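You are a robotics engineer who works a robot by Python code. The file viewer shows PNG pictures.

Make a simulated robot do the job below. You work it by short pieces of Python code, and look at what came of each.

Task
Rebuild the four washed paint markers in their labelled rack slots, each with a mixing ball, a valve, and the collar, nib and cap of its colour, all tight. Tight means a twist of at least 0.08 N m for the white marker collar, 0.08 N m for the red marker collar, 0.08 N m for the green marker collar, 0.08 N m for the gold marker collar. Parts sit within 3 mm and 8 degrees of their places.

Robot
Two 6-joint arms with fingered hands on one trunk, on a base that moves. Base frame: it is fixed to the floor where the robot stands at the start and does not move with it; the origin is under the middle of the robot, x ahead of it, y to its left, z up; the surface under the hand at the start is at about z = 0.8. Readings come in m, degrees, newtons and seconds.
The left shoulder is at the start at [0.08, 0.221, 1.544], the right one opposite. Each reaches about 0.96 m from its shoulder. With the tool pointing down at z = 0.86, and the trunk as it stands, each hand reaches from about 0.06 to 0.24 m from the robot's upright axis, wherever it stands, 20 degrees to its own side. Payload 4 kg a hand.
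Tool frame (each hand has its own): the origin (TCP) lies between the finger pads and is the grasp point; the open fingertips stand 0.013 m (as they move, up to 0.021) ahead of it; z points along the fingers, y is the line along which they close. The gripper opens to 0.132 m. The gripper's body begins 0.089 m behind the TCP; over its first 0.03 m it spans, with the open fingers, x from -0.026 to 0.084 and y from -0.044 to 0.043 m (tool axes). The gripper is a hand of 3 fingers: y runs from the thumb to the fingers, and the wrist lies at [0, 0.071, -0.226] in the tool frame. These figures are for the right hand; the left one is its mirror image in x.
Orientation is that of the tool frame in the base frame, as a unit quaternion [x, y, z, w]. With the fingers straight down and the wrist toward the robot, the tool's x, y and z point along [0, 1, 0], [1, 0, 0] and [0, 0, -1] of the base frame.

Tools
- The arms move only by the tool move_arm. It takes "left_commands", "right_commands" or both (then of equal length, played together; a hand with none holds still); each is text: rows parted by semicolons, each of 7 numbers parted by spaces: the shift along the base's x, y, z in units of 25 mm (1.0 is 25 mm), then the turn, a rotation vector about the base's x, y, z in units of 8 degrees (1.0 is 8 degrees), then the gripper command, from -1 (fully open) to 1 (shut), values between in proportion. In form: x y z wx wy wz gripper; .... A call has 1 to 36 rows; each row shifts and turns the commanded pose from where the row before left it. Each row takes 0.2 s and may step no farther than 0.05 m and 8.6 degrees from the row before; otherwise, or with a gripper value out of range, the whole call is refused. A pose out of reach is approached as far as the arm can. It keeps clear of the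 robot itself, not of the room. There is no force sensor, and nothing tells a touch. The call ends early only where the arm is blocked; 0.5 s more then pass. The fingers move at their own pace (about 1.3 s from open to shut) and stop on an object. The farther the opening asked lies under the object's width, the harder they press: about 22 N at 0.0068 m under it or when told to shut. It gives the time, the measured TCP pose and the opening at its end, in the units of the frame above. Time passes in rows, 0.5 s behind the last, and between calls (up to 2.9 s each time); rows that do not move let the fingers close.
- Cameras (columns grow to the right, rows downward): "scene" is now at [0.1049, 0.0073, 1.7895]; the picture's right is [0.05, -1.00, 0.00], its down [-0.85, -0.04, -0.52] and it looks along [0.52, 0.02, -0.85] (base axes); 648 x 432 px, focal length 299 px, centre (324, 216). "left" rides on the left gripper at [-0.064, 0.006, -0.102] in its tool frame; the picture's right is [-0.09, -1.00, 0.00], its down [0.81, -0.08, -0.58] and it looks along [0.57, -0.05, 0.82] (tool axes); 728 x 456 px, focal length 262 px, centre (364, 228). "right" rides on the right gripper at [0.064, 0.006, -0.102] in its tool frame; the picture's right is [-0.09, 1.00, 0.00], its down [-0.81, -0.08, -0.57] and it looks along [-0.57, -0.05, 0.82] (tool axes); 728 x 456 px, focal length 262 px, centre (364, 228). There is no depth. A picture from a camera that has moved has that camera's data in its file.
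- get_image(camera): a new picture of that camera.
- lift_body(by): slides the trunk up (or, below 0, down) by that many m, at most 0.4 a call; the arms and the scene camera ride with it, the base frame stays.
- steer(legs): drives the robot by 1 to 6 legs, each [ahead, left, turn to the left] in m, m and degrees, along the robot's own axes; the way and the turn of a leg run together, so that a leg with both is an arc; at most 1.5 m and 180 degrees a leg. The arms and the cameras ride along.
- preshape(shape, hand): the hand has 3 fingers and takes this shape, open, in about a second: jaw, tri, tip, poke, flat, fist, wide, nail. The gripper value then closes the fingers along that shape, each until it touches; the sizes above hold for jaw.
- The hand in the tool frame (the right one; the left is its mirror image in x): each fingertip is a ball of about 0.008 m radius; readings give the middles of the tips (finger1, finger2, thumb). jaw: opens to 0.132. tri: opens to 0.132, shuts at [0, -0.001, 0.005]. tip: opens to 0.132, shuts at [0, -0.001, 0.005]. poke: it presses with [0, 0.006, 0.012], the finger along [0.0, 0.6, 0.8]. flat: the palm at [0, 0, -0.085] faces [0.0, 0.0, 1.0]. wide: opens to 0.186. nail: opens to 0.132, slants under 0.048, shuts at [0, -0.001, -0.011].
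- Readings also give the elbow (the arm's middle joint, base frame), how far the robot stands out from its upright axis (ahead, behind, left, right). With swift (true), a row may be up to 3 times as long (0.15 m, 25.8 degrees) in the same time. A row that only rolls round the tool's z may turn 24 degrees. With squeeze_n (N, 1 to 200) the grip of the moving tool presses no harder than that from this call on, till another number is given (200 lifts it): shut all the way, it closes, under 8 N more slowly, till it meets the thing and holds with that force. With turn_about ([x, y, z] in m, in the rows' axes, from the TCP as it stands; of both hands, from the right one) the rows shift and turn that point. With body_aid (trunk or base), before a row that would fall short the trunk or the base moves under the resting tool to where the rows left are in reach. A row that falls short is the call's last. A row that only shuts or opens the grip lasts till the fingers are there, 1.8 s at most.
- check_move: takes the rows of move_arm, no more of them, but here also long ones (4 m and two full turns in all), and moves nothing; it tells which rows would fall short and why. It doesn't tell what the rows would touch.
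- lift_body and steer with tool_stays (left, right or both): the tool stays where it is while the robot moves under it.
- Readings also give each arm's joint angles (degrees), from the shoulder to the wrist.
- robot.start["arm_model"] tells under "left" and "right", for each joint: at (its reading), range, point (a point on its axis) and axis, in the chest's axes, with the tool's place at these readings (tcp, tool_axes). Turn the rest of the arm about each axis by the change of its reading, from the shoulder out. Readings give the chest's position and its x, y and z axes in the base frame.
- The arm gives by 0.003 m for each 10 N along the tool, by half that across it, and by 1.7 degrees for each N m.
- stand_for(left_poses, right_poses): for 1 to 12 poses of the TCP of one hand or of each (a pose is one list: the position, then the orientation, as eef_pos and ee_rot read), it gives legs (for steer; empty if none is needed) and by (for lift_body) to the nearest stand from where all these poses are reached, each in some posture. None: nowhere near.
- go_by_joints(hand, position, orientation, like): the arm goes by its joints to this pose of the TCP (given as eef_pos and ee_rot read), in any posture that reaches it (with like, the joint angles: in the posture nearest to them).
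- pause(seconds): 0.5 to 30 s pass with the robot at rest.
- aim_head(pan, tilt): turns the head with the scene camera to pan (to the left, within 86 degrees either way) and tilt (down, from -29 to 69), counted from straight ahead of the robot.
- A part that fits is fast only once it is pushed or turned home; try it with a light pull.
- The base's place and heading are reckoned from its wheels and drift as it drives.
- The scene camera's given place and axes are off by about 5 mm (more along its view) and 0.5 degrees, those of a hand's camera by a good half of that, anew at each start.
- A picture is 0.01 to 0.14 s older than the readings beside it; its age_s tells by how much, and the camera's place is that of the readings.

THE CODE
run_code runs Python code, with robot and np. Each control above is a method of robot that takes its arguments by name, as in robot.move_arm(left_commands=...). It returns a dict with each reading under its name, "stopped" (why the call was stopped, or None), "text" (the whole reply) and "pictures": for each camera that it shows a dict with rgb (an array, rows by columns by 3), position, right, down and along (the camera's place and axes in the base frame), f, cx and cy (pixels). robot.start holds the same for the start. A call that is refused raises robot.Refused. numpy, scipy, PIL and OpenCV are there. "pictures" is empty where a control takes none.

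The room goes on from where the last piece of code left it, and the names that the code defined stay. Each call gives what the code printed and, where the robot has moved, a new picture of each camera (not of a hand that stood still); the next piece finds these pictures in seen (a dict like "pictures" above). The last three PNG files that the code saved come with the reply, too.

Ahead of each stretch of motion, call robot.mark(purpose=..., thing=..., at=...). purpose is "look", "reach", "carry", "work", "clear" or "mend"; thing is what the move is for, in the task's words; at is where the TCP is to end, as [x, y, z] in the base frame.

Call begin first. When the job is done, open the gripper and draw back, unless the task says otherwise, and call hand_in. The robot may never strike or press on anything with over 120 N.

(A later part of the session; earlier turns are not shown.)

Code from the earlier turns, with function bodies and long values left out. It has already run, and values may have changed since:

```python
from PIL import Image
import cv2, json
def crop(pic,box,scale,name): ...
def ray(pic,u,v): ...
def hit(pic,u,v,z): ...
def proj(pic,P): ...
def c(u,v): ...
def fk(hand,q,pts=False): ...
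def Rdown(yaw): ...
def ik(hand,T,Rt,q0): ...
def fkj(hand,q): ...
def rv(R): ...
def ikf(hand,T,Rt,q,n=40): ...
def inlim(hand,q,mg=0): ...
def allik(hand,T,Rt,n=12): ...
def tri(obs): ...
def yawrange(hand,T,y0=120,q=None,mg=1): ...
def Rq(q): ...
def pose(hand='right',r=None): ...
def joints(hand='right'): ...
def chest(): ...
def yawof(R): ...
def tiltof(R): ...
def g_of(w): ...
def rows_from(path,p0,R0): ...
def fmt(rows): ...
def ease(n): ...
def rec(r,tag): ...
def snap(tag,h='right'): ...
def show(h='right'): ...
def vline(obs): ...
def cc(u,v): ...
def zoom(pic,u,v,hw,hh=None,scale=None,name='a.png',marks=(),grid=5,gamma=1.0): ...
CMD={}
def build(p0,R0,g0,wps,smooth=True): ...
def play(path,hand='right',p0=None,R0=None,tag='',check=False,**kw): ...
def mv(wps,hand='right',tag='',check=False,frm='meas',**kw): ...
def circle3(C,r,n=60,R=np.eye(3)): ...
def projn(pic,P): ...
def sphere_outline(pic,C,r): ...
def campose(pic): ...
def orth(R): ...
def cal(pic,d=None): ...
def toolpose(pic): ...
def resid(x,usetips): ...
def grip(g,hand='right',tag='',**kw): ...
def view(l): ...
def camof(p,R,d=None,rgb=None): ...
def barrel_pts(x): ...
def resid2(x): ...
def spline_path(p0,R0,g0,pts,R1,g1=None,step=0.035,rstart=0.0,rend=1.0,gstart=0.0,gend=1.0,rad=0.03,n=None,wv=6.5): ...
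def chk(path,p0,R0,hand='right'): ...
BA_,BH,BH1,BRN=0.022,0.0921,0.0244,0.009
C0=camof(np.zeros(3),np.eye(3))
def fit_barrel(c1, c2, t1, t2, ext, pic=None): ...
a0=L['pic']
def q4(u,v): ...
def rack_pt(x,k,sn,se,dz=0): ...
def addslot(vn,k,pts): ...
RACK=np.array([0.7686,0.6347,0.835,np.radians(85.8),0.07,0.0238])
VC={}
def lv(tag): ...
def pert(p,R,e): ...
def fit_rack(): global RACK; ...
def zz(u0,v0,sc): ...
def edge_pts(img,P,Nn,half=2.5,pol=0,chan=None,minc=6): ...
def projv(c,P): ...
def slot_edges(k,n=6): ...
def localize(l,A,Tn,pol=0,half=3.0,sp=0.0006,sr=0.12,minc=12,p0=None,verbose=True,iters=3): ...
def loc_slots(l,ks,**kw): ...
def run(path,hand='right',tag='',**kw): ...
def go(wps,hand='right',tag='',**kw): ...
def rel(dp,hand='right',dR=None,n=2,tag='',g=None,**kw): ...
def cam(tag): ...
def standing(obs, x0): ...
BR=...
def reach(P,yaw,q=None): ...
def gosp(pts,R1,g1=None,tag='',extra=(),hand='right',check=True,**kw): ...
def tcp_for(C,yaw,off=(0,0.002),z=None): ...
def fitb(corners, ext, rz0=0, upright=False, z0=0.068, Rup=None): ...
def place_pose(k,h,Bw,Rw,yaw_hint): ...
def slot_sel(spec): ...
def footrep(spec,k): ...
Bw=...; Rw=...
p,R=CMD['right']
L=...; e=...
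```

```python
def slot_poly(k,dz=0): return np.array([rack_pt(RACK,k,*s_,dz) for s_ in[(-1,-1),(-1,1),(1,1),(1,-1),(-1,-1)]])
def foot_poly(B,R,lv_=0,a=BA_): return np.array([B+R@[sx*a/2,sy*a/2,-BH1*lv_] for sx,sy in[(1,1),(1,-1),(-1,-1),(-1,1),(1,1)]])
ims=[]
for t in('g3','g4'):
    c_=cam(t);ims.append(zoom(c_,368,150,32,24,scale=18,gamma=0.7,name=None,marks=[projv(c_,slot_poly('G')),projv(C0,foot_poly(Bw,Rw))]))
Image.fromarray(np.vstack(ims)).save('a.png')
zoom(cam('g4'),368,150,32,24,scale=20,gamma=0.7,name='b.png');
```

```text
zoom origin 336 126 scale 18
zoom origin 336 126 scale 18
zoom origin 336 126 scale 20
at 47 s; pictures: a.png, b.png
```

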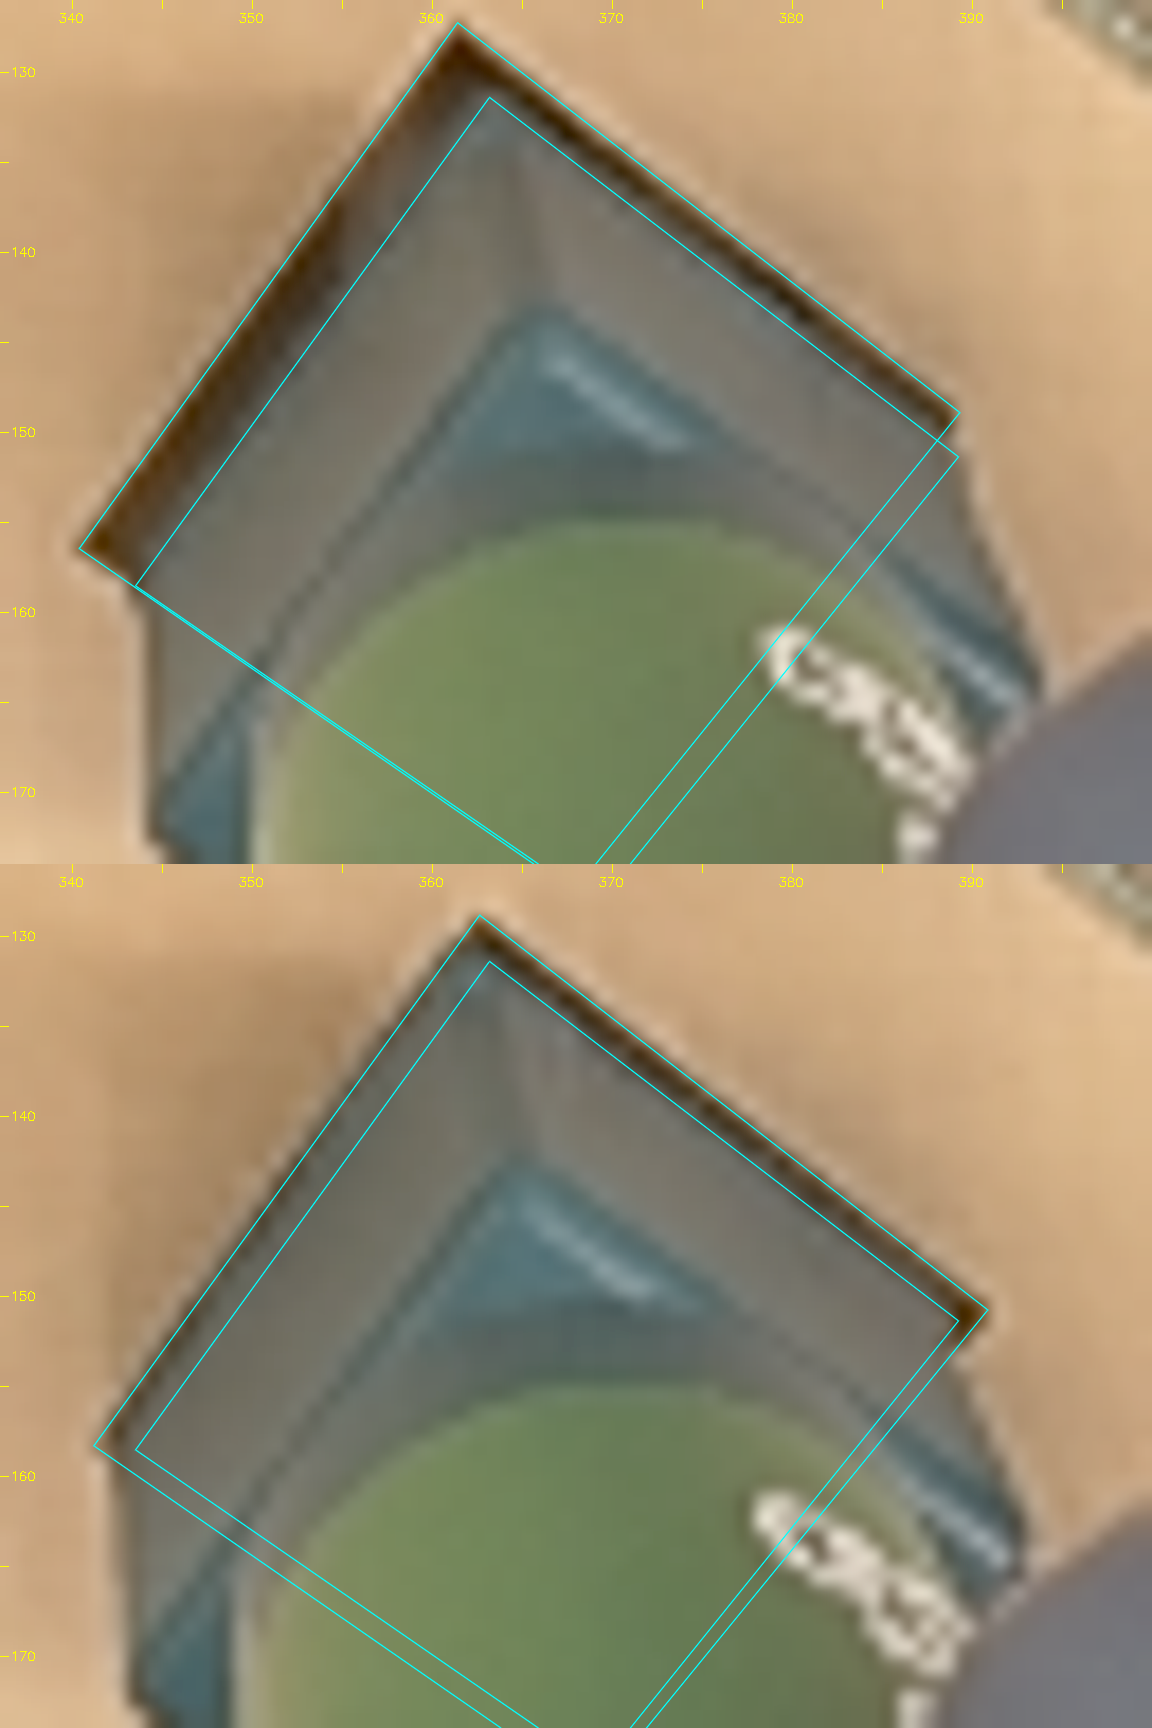

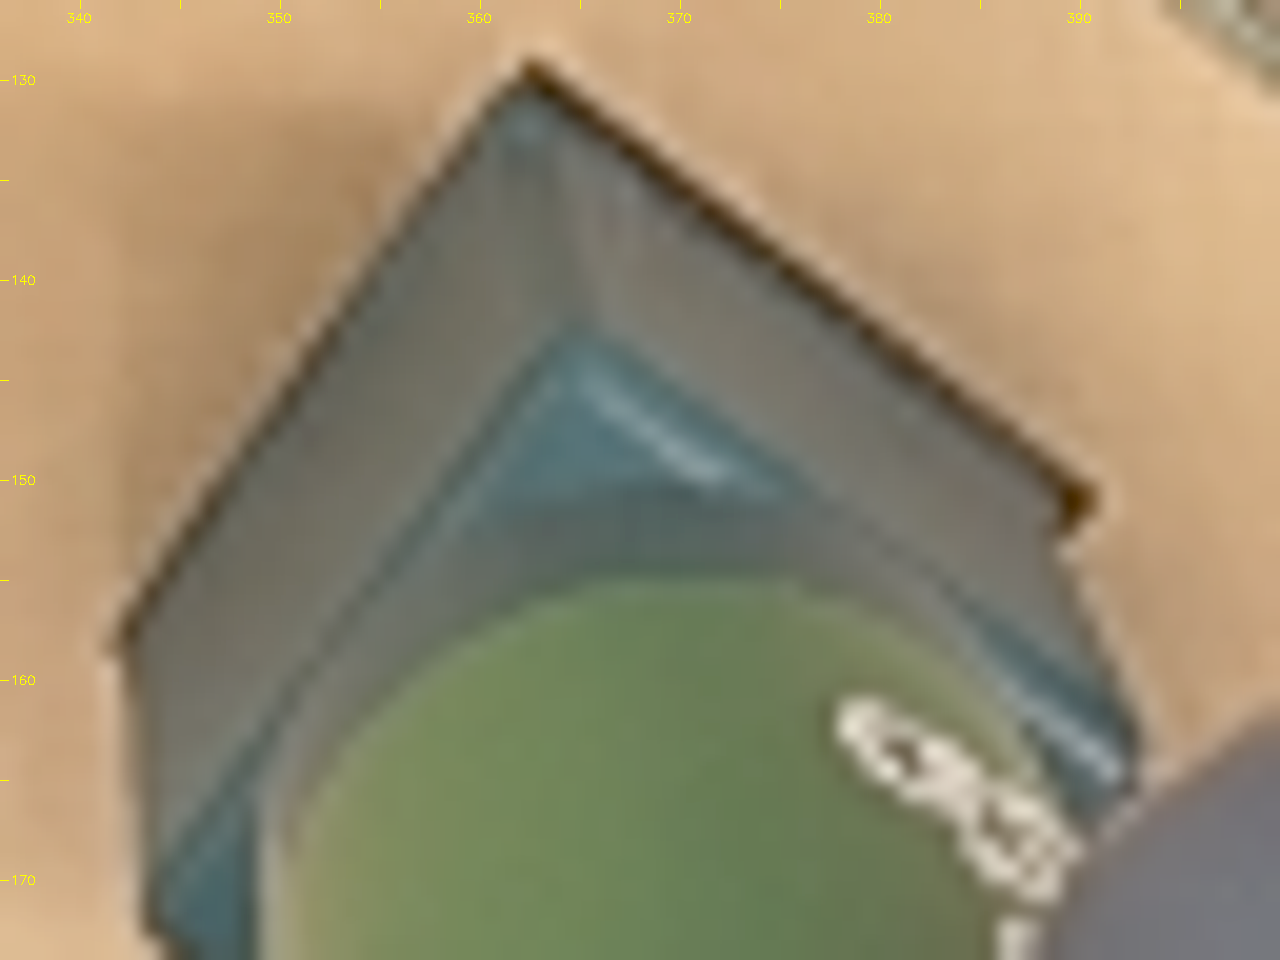

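```python
def corner_pose(k,udir,off,z,tilt,hint):
    """tool pose with the foot centre off*u from the slot centre, z above rim, corner u lowered by tilt"""
    T0,R0=place_pose(k,0,Bw,Rw,hint);u=np.array([np.cos(udir),np.sin(udir),0]);ax=np.cross([0,0,1.],u)
    Rt=cv2.Rodrigues(ax*np.radians(tilt))[0]@R0
    return rack_pt(RACK,k,0,0,z)+u*off-Rt@Bw,Rt
UD=RACK[3]+np.radians(135)
OFF=np.array([0.0008,0.0008,0.0003])
T,R=corner_pose('G',UD,-0.0018,0.0035,5,128)
robot.mark(purpose='mend',thing='green marker barrel',at=[0.759,0.495,0.883])
p0,R0=CMD['right']
go([dict(p=p0+[0,0,0.006],n=1),dict(p=T-OFF,R=R,n=2)],tag='g5');L=snap('g5');e=footrep({'Y':[0,1,2,3]},'G')
c_=cam('g5');zoom(c_,372,195,72,72,scale=8,gamma=0.7,marks=[projv(c_,slot_poly('G')),projv(C0,foot_poly(Bw,Rw))]);
```

```text
g5: rows 3 stop None p [0.7572 0.4898 0.9095] yaw 128.9 tilt 6.3 read-cmd [-0.   0.7  1. ] [-0.1  0.1  0.3] w 0.0179 q [  -4.5    4.    86.7  -28.9  -67.8 -116.7] chest [0.2233, 0.7095, 1.5449]
g5 loc n 24 of 24 rms px 0.15 corr mm [-0.1  0.2 -0.4] [ 0.03  0.01 -0.01]
foot-slot mm [0.6 1.  4.3] axis [ 0.065  0.056 -0.996] yaw 85.9 true-cmd [0.1 0.7 1.1]
zoom origin 300 123 scale 8
at 48 s; pictures: scene, right, a.png
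```

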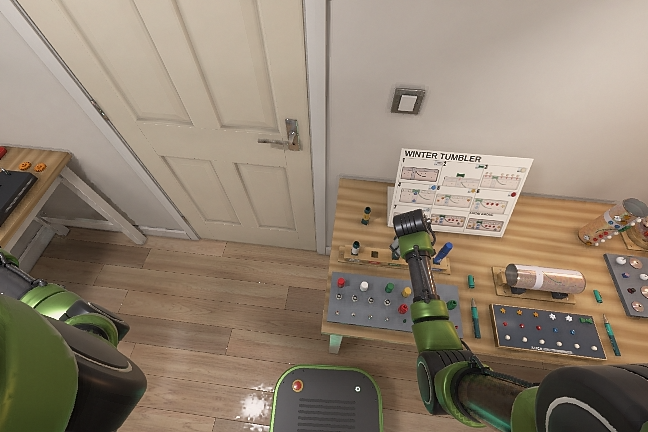

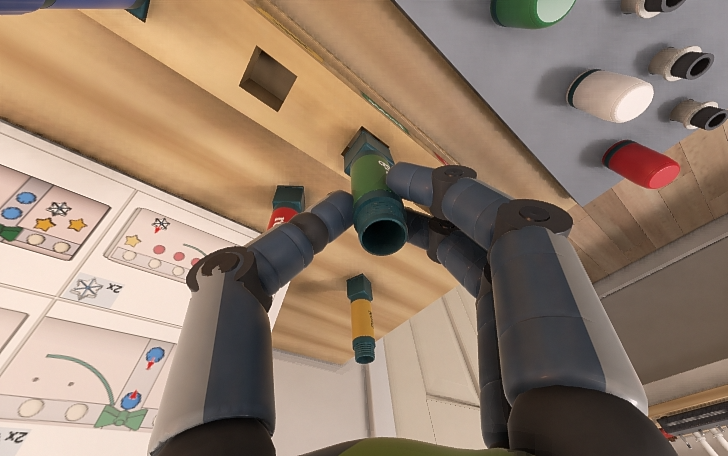

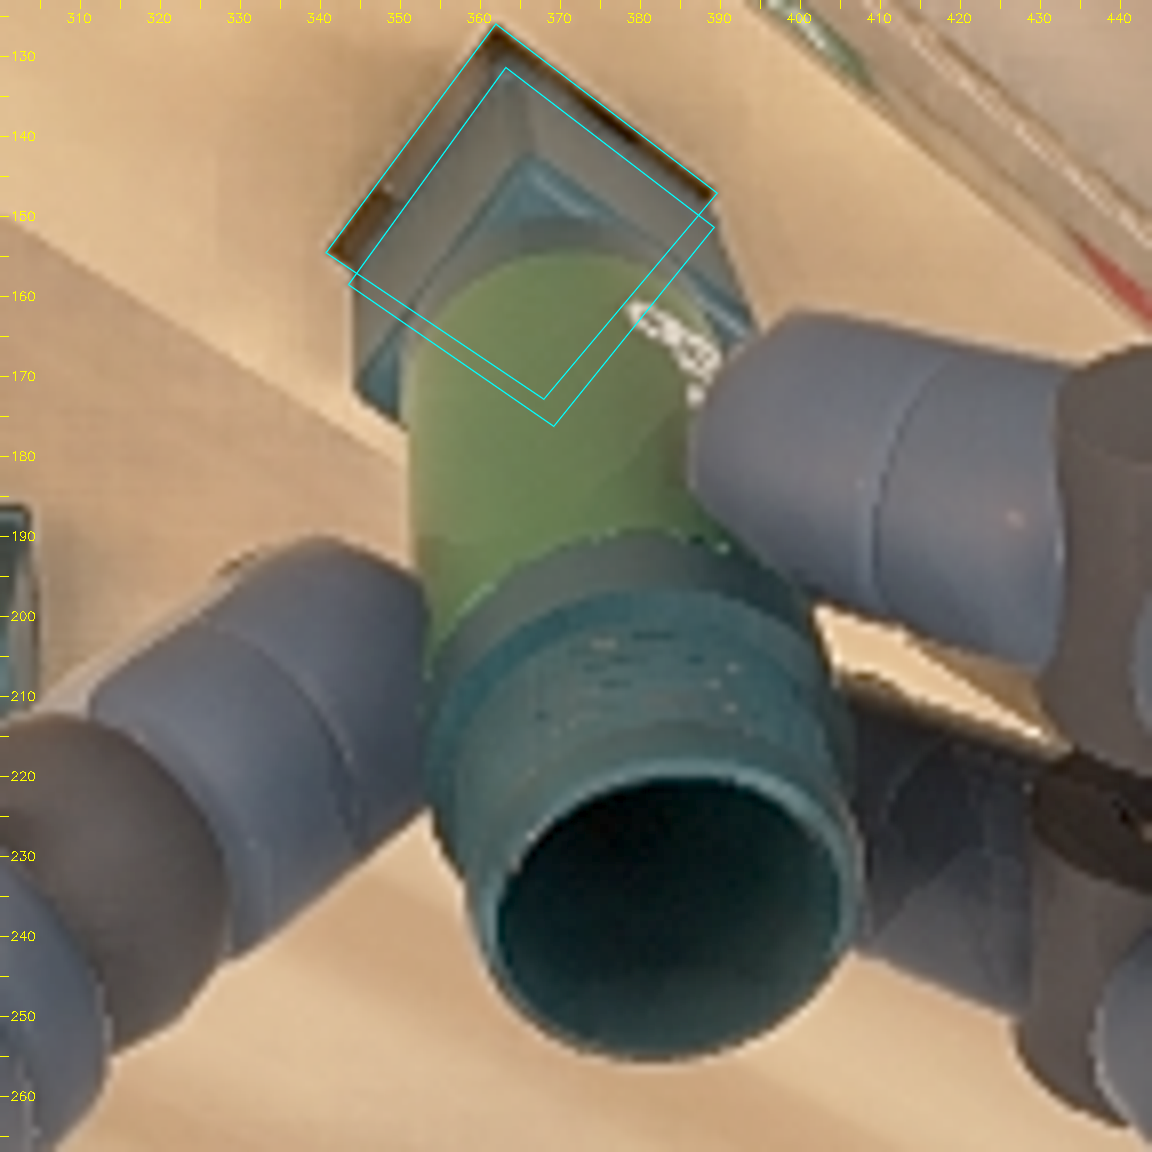

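```python
def corner_in(k,hint,tag,UD=UD):
    OFF=VC[L['tag']][0]-CMD['right'][0];W=[]
    for off,z,tilt,n in[(-0.0018,-0.0005,5,2),(0.002,-0.0008,5,2),(0.0014,-0.003,2.5,1),(0.0004,-0.006,0,1)]:
        T,R=corner_pose(k,UD,off,z,tilt,hint);W.append(dict(p=T-OFF,R=R,n=n))
    return go(W,tag=tag)
robot.mark(purpose='carry',thing='green marker barrel',at=[0.759,0.495,0.883])
corner_in('G',128,'g6');L=snap('g6');e=footrep({'Y':[0,1,2,3]},'G')
c_=cam('g6');zoom(c_,372,195,72,72,scale=8,gamma=0.7,marks=[projv(c_,slot_poly('G')),projv(C0,foot_poly(Bw,Rw))]);
```

```text
g6: rows 6 stop None p [0.7611 0.4915 0.9045] yaw 128.4 tilt 3.8 read-cmd [ 0.2 -0.3  6.1] [ 0.1 -0.2  0.2] w 0.0182 q [  -6.2    7.4   81.7  -31.8  -70.7 -116.2] chest [0.2217, 0.7103, 1.5444]
g6 loc n 24 of 24 rms px 0.11 corr mm [ 0.5  0.2 -0.1] [ 0.02 -0.02  0.02]
foot-slot mm [ 0.9 -0.4 -1.5] axis [ 0.005  0.002 -1.   ] yaw 85.8 true-cmd [1.  0.4 5.6]
zoom origin 300 123 scale 8
at 49 s; pictures: scene, right, a.png
```

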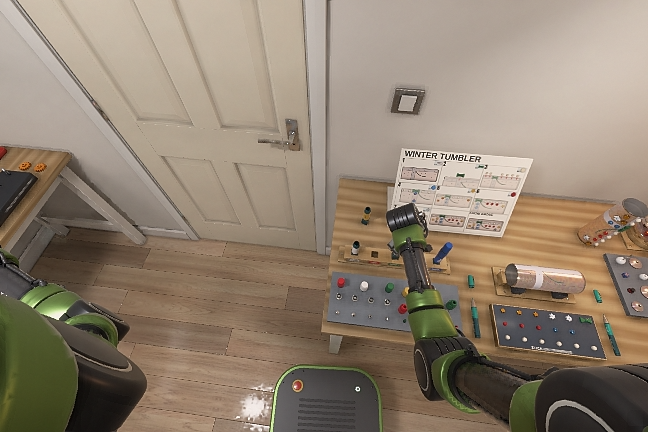

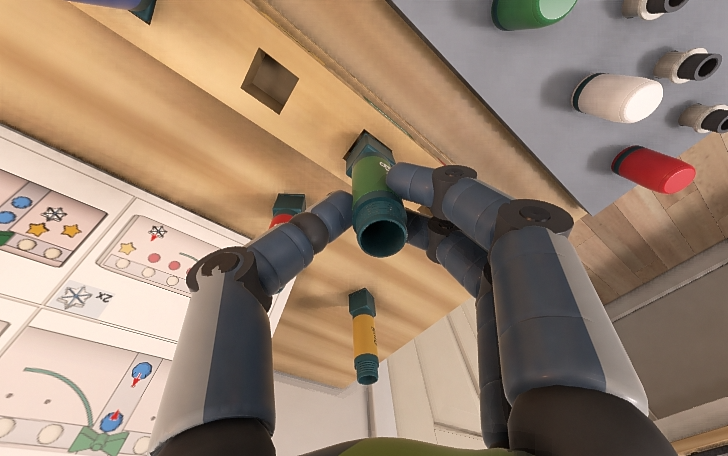

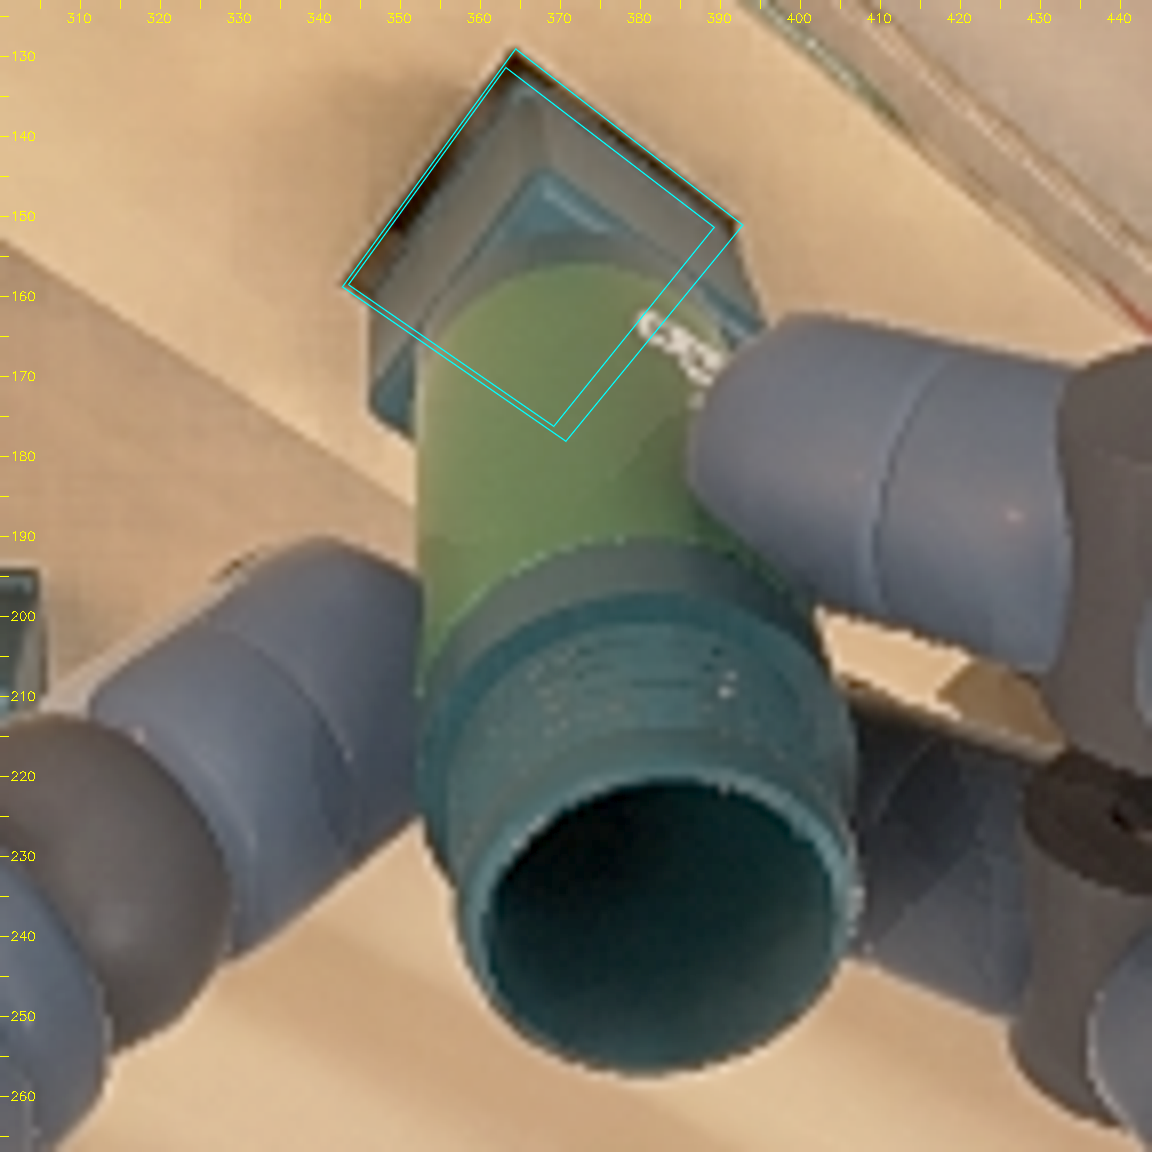

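```python
OFF=np.array([0.0003,0.0006,0.0009])
T,R=corner_pose('G',UD,-0.0018,0.0055,10,128)
robot.mark(purpose='mend',thing='green marker barrel',at=[0.759,0.495,0.883])
p0,R0=CMD['right']
go([dict(p=p0+[0,0,0.008],n=1),dict(p=T-OFF,R=R,n=3)],tag='g7');L=snap('g7');e=footrep({'Y':[0,1,2,3]},'G')
c_=cam('g7');zoom(c_,372,195,72,72,scale=8,gamma=0.7,marks=[projv(c_,slot_poly('G')),projv(C0,foot_poly(Bw,Rw))]);
```

```text
g7: rows 4 stop None p [0.7529 0.4847 0.9089] yaw 129.1 tilt 10.9 read-cmd [-0.2 -0.6 -0.2] [ 0.  -0.1  0.1] w 0.018 q [  -2.1    1.    89.7  -25.8  -63.2 -116.9] chest [0.2231, 0.7095, 1.5443]
g7 loc n 24 of 24 rms px 0.15 corr mm [ 0.5  0.4 -0.2] [ 0.03 -0.02  0.02]
foot-slot mm [2.4 0.5 4.4] axis [ 0.134  0.112 -0.985] yaw 85.3 true-cmd [ 1.1 -0.  -0.2]
zoom origin 300 123 scale 8
at 51 s; pictures: scene, right, a.png
```

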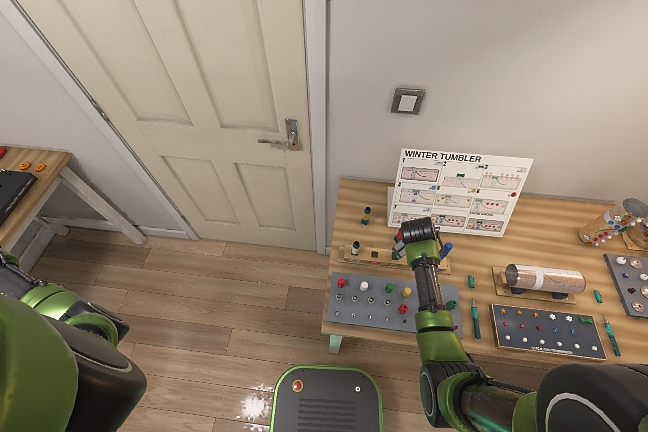

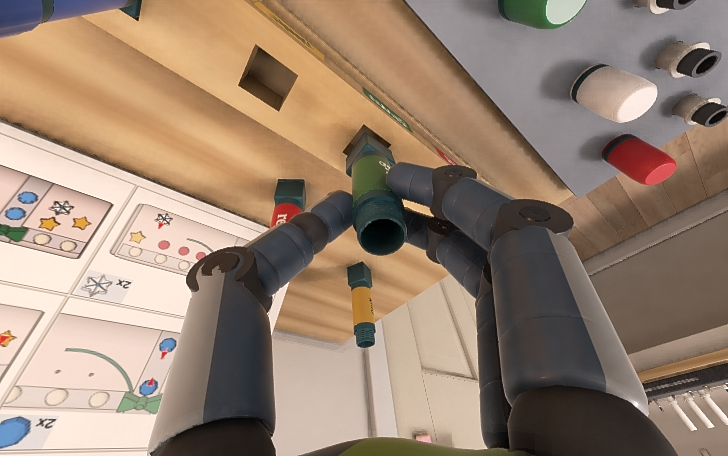

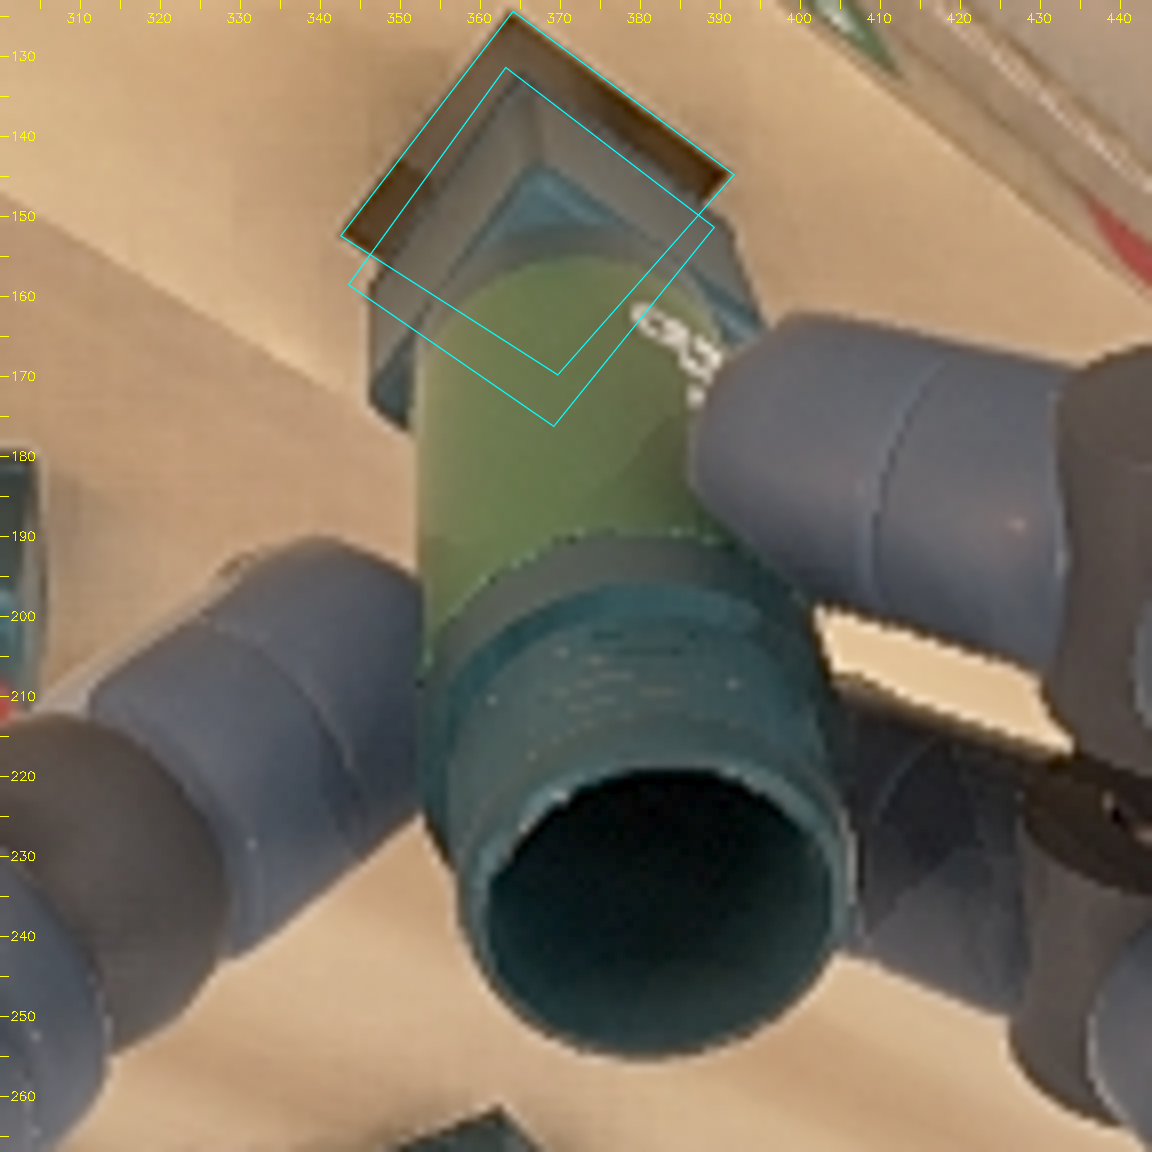

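```python
Bw,Rw=fitb([(1,1,0,365.7,131.8),(1,1,1,367,143.5),(1,-1,0,345.7,159),(1,-1,1,346.2,173),(-1,1,0,391.3,152),(-1,1,1,395.8,165)],(357.3,406.2,217.2,255.3),rz0=-45,z0=0.072)
e=footrep({'Y':[0,1,2,3],'G':[0,3]},'G')
def corner_in(k,hint,tag,UD,steps,dz=0):
    OFF=VC[L['tag']][0]-CMD['right'][0]+[0,0,dz];W=[]
    for off,z,tilt,n in steps:
        T,R=corner_pose(k,UD,off,z,tilt,hint);W.append(dict(p=T-OFF,R=R,n=n))
    return go(W,tag=tag)
robot.mark(purpose='carry',thing='green marker barrel',at=[0.759,0.495,0.883])
corner_in('G',128,'g8',UD,[(-0.002,0.0011,10,2),(0.0022,0.0009,10,2)],dz=0.0008);L=snap('g8');e=footrep({'Y':[0,1,2,3]},'G')
c_=cam('g8');zoom(c_,368,150,32,24,scale=20,gamma=0.7,marks=[projv(c_,slot_poly('G')),projv(C0,foot_poly(Bw,Rw))]);
```

```text
foot [-0.   0.4 71.5] rot [  2.3  -0.1 -48. ] top [  0.1   4.1 -20.6] cost 6.6
g7 loc n 36 of 36 rms px 0.17 corr mm [0.4 0.4 0.2] [ 0.02 -0.01  0.03]
foot-slot mm [1.8 2.1 4.4] axis [ 0.119  0.133 -0.984] yaw 86.0 true-cmd [1.  0.  0.1]
g8: rows 4 stop None p [0.7499 0.4839 0.9052] yaw 128.5 tilt 10.2 read-cmd [1.3 0.7 0.3] [-0.1  0.   0.3] w 0.018 q [  -2.7    0.    90.1  -27.8  -62.7 -115. ] chest [0.2228, 0.7094, 1.5443]
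g8 loc n 24 of 24 rms px 0.13 corr mm [ 0.1 -0.4 -0.1] [-0.01 -0.    0.01]
foot-slot mm [-1.8 -1.   0.9] axis [ 0.13   0.112 -0.985] yaw 85.5 true-cmd [1.  0.6 1. ]
zoom origin 336 126 scale 20
at 52 s; pictures: scene, right, a.png
```

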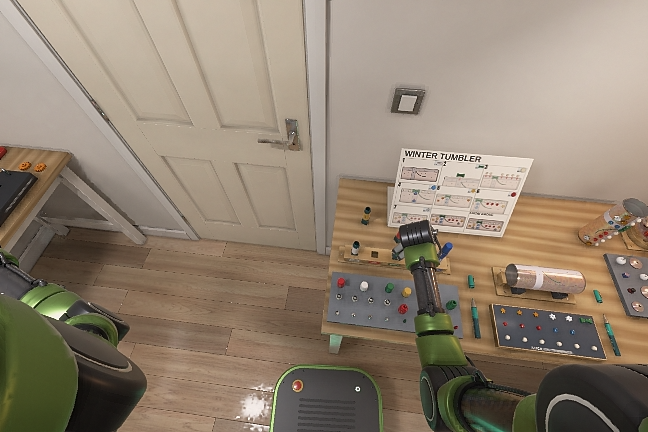

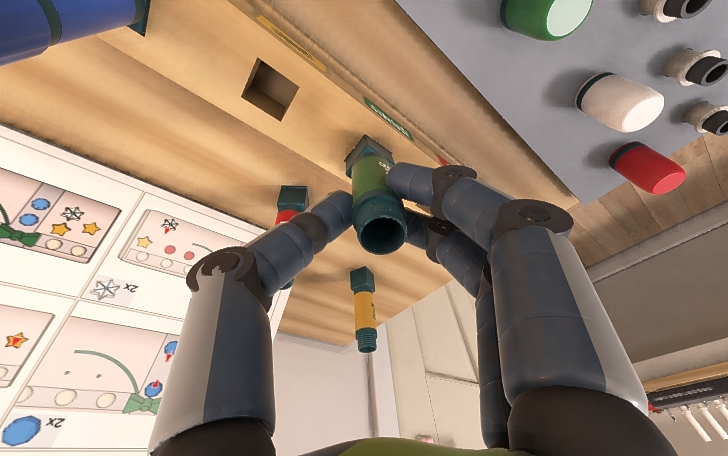

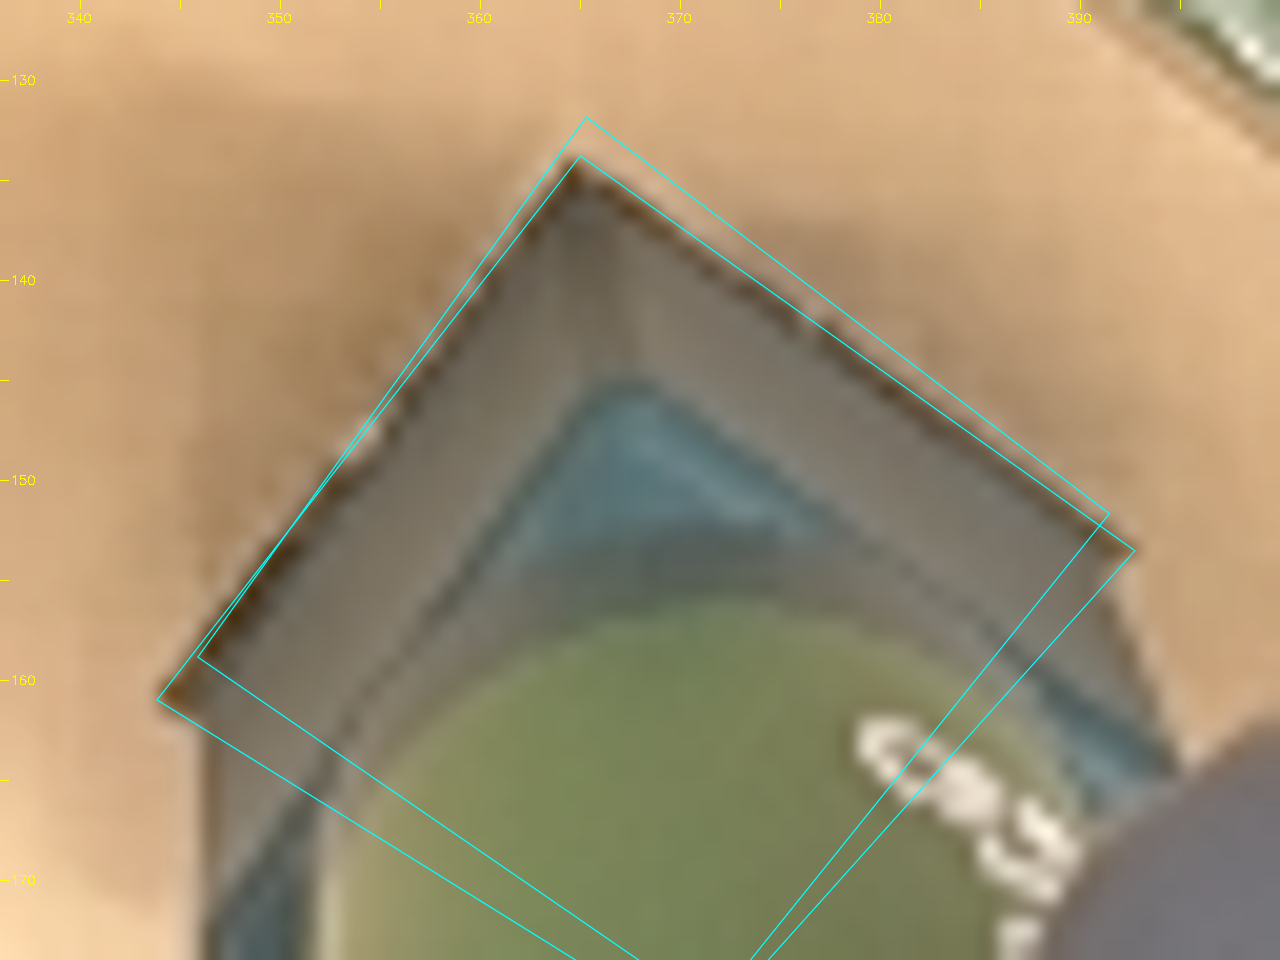

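```python
corner_in('G',128,'g9',UD,[(0.0028,-0.0006,6.5,1),(0.0024,-0.0025,3.5,1),(0.0016,-0.0045,1.5,1),(0.0008,-0.007,0,1)]);L=snap('g9');e=footrep({'Y':[0,1,2,3]},'G')
c_=cam('g9');zoom(c_,368,150,32,24,scale=20,gamma=0.7,marks=[projv(c_,slot_poly('G'))]);
```

```text
g9: rows 4 stop None p [0.7604 0.4908 0.8983] yaw 127.8 tilt 2.5 read-cmd [ 1.3 -0.8  0.3] [-0.1  0.3  0.1] w 0.0175 q [  -7.     6.9   81.4  -33.9  -70.4 -114.4] chest [0.2233, 0.7097, 1.5443]
g9 loc n 24 of 24 rms px 0.09 corr mm [-0.5 -0.3 -0.1] [-0.01  0.02 -0.02]
foot-slot mm [-1.2 -1.9 -7.7] axis [-0.004 -0.002 -1.   ] yaw 85.8 true-cmd [ 0.7 -0.6  0.3]
zoom origin 336 126 scale 20
at 53 s; pictures: scene, right, a.png
```

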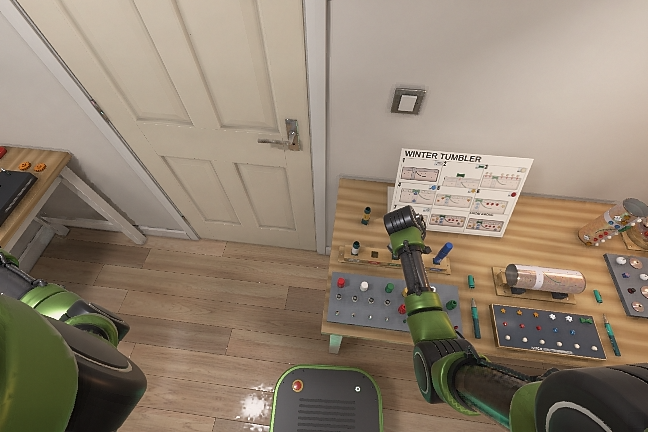

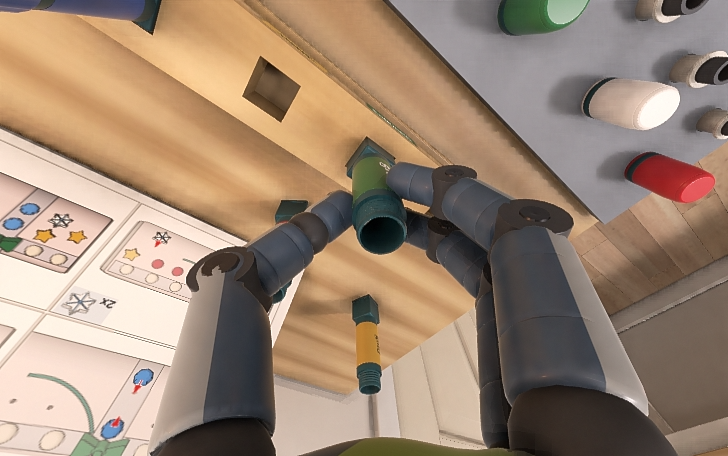

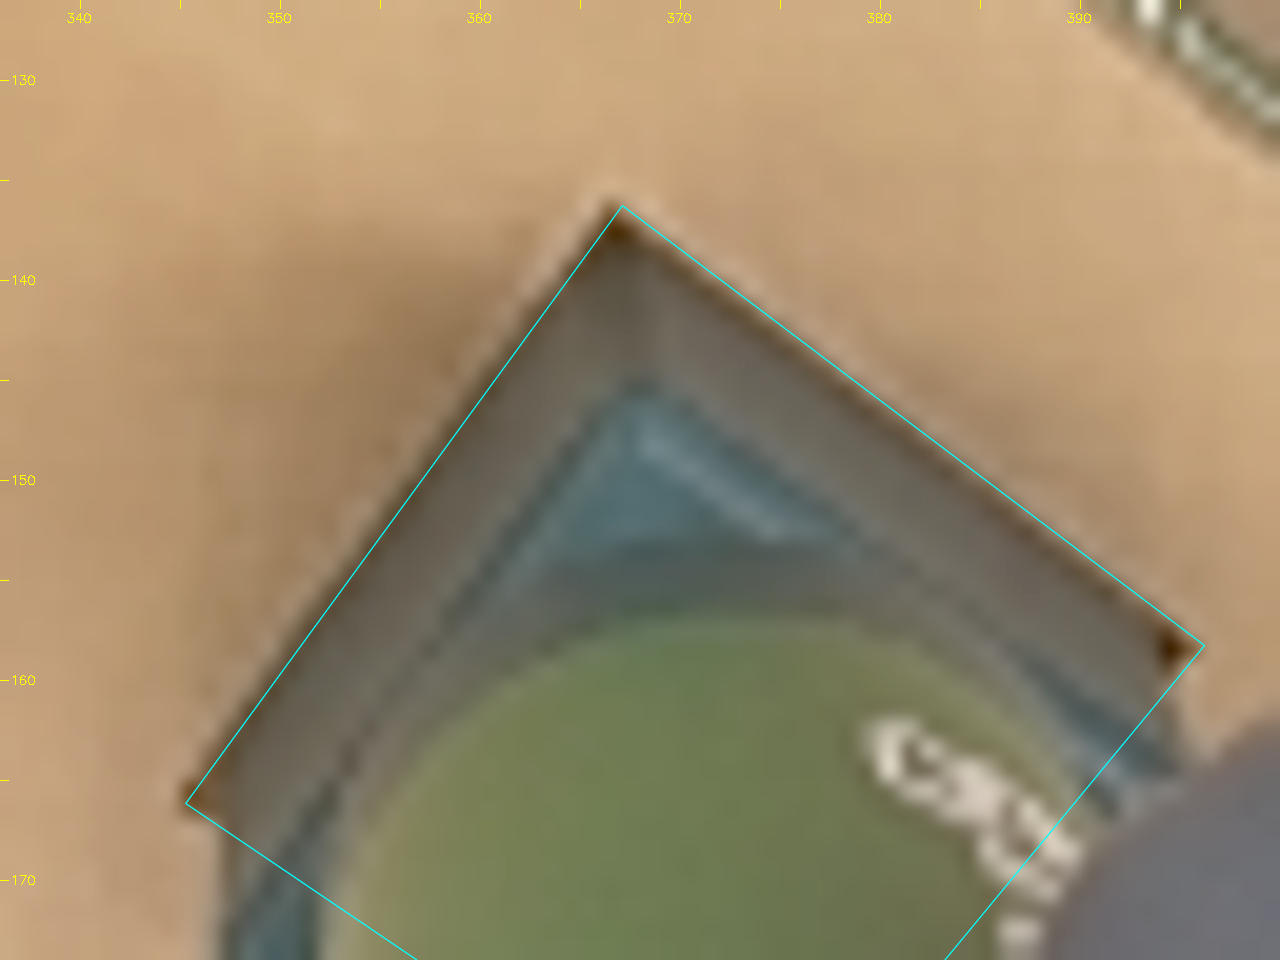

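```python
rel([0.0006,0.001,-0.0168],n=4,tag='g10');L=snap('g10');e=footrep({'Y':[0,1,2,3]},'G')
c_=cam('g10');zoom(c_,372,195,72,72,scale=7,gamma=0.7,marks=[projv(c_,slot_poly('G'))]);
c8_=cam('g8');c0_=camof(*VC['s0'],rgb=a0['rgb']);zoom(c0_,420,275,40,45,scale=10,gamma=0.7,name='b.png');
```

```text
g10: rows 4 stop None p [0.7608 0.493  0.8834] yaw 127.8 tilt 2.4 read-cmd [1.1 0.4 2.2] [-0.1  0.2  0.1] w 0.0175 q [  -7.2    7.5   77.8  -34.5  -68.  -112.4] chest [0.223, 0.7096, 1.5444]
g10 loc n 24 of 24 rms px 0.15 corr mm [-0.9 -0.2 -0.6] [ 0.02  0.02 -0.02]
foot-slot mm [ -0.7   0.1 -23.6] axis [-0.002 -0.001 -1.   ] yaw 85.9 true-cmd [0.5 0.3 1.3]
zoom origin 300 123 scale 7
zoom origin 380 230 scale 10
at 54 s; pictures: scene, right, a.png, b.png
```

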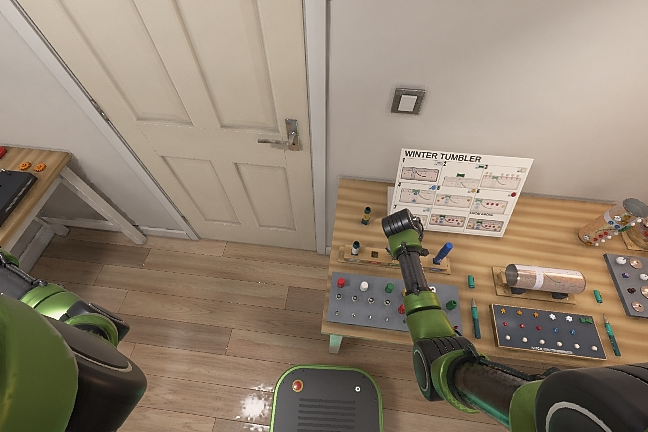

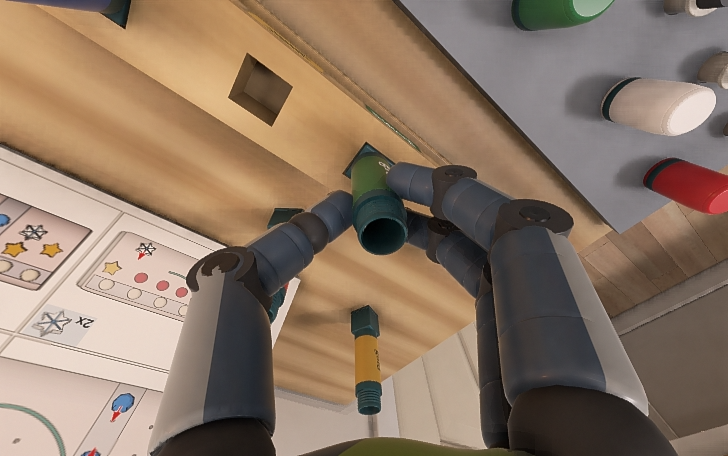

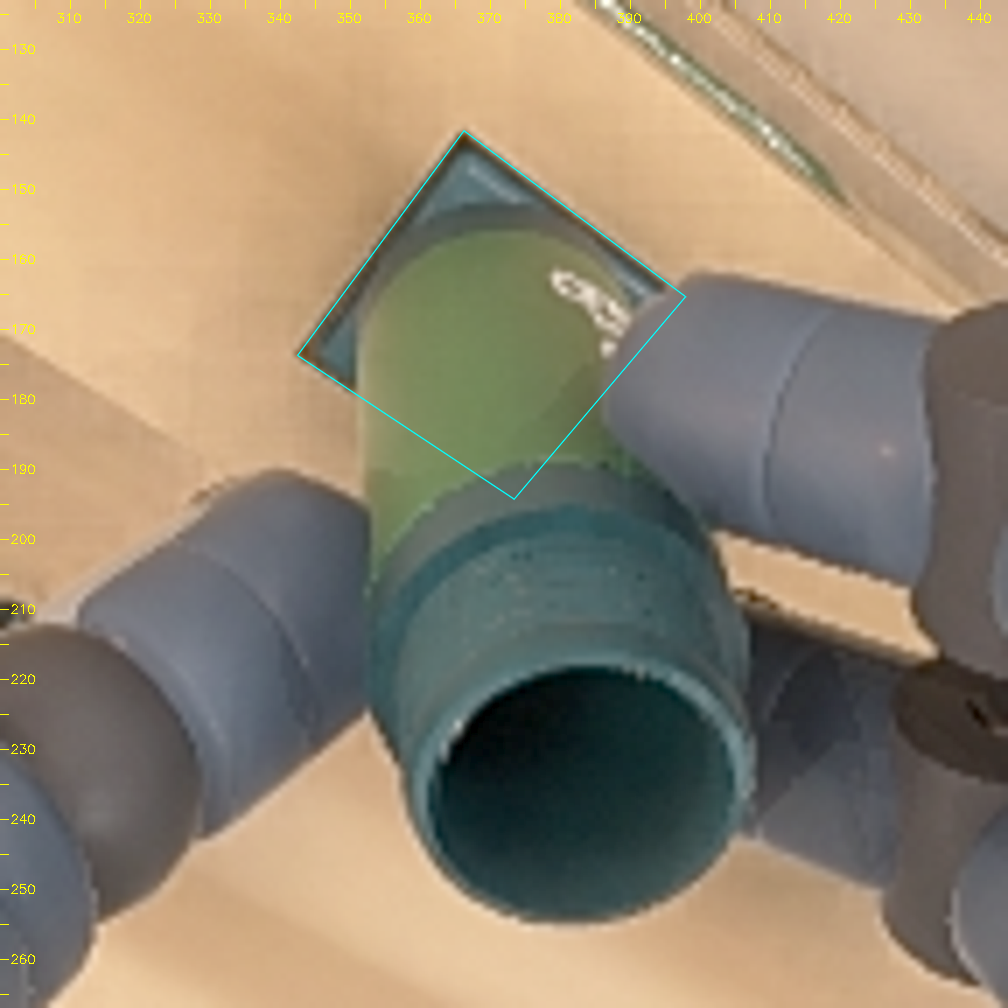

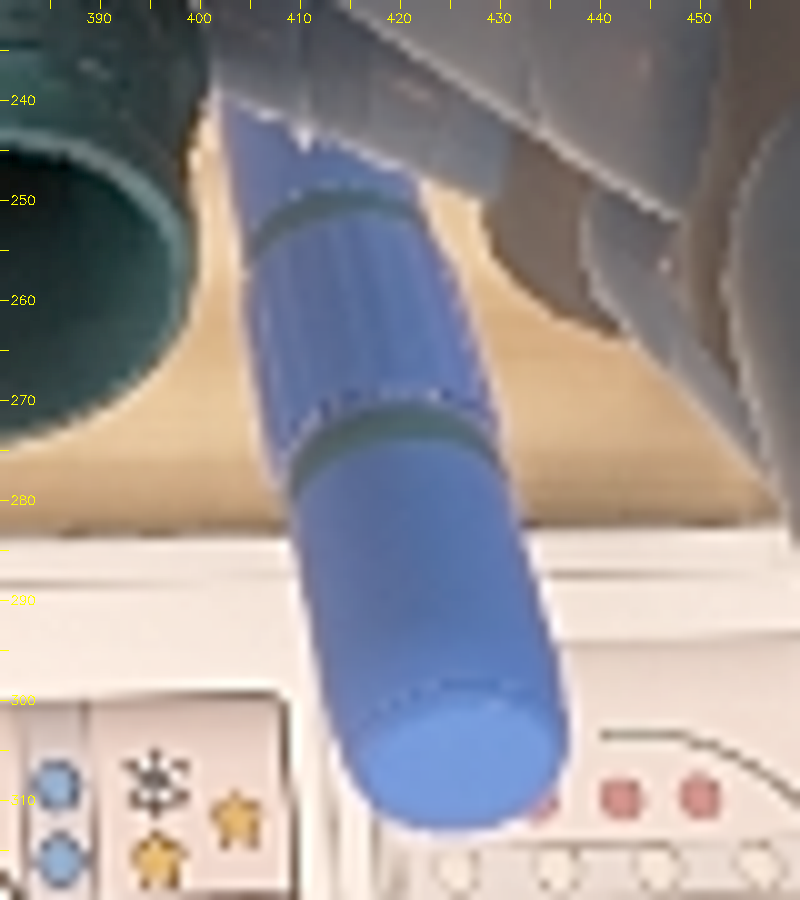

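```python
SB=rack_pt(RACK,'B',0,0)
def zat(c,u,v,C,r):
    o,d=ray(c,u,v);a=d[:2]@d[:2];b=2*d[:2]@(o[:2]-C[:2]);cc_=(o[:2]-C[:2])@(o[:2]-C[:2])-r*r
    t=(-b-np.sqrt(max(b*b-4*a*cc_,0)))/(2*a);return (o+t*d).round(4)
print('blue: label top',zat(c0_,413.5,248.8,SB,.011),'collar bottom',zat(c0_,414,251,SB,.0115),'cap band',zat(c0_,419.5,270.5,SB,.0105),zat(c0_,420,273.8,SB,.0105),'top',zat(c0_,426,306.5,SB,0))
print('cap dia',np.linalg.norm(hit(c0_,412.7,303,.958)-hit(c0_,437,303,.958)),'collar dia',np.linalg.norm(hit(c0_,406,270,.905)-hit(c0_,429.5,270,.905)))
p,R=CMD['right']
robot.mark(purpose='clear',thing='green marker barrel',at=[0.76,0.494,0.93])
go([dict(g=g_of(0.044),n=2,gnow=True)],tag='g11')
T=tcp_for(BR,160,z=0.905)
robot.mark(purpose='reach',thing='red marker barrel',at=[0.84,0.473,0.875])
gosp([p+[0,0,0.052],T+[0,0,0.03],T],Rdown(160),tag='r0',step=0.018,rstart=0.2,rend=0.85,rad=0.015);L=snap('r0')
c_=cam('r0');zoom(c_,372,185,72,72,scale=7,gamma=0.7,marks=[projv(c_,circle3([BR[0],BR[1],BR[2]+BH],0.0092))]);
```

```text
blue: label top [0.7372 0.3545 0.886 ] collar bottom [0.7367 0.3543 0.8905] cap band [0.7377 0.3553 0.9215] [0.7377 0.355  0.9263] top [0.7482 0.3552 0.9598]
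cap dia 0.02354875461937518 collar dia 0.02705600805782341
g11: rows 2 stop None p [0.7604 0.4922 0.8807] yaw 127.8 tilt 2.4 read-cmd [ 0.7 -0.4 -0.5] [-0.1  0.2  0.1] w 0.0433 q [  -7.2    7.4   77.8  -34.6  -68.  -112.4] chest [0.2231, 0.7096, 1.5443]
r0: rows 9 stop None p [0.8416 0.4724 0.9055] yaw 160.0 tilt 0.1 read-cmd [0.2 0.2 0.5] [ 0.1  0.1 -0. ] w 0.0433 q [  -1.    15.2   71.2  -17.6  -49.6 -151.9] chest [0.2232, 0.7095, 1.5443]
zoom origin 300 113 scale 7
at 58 s; pictures: scene, right, a.png
```

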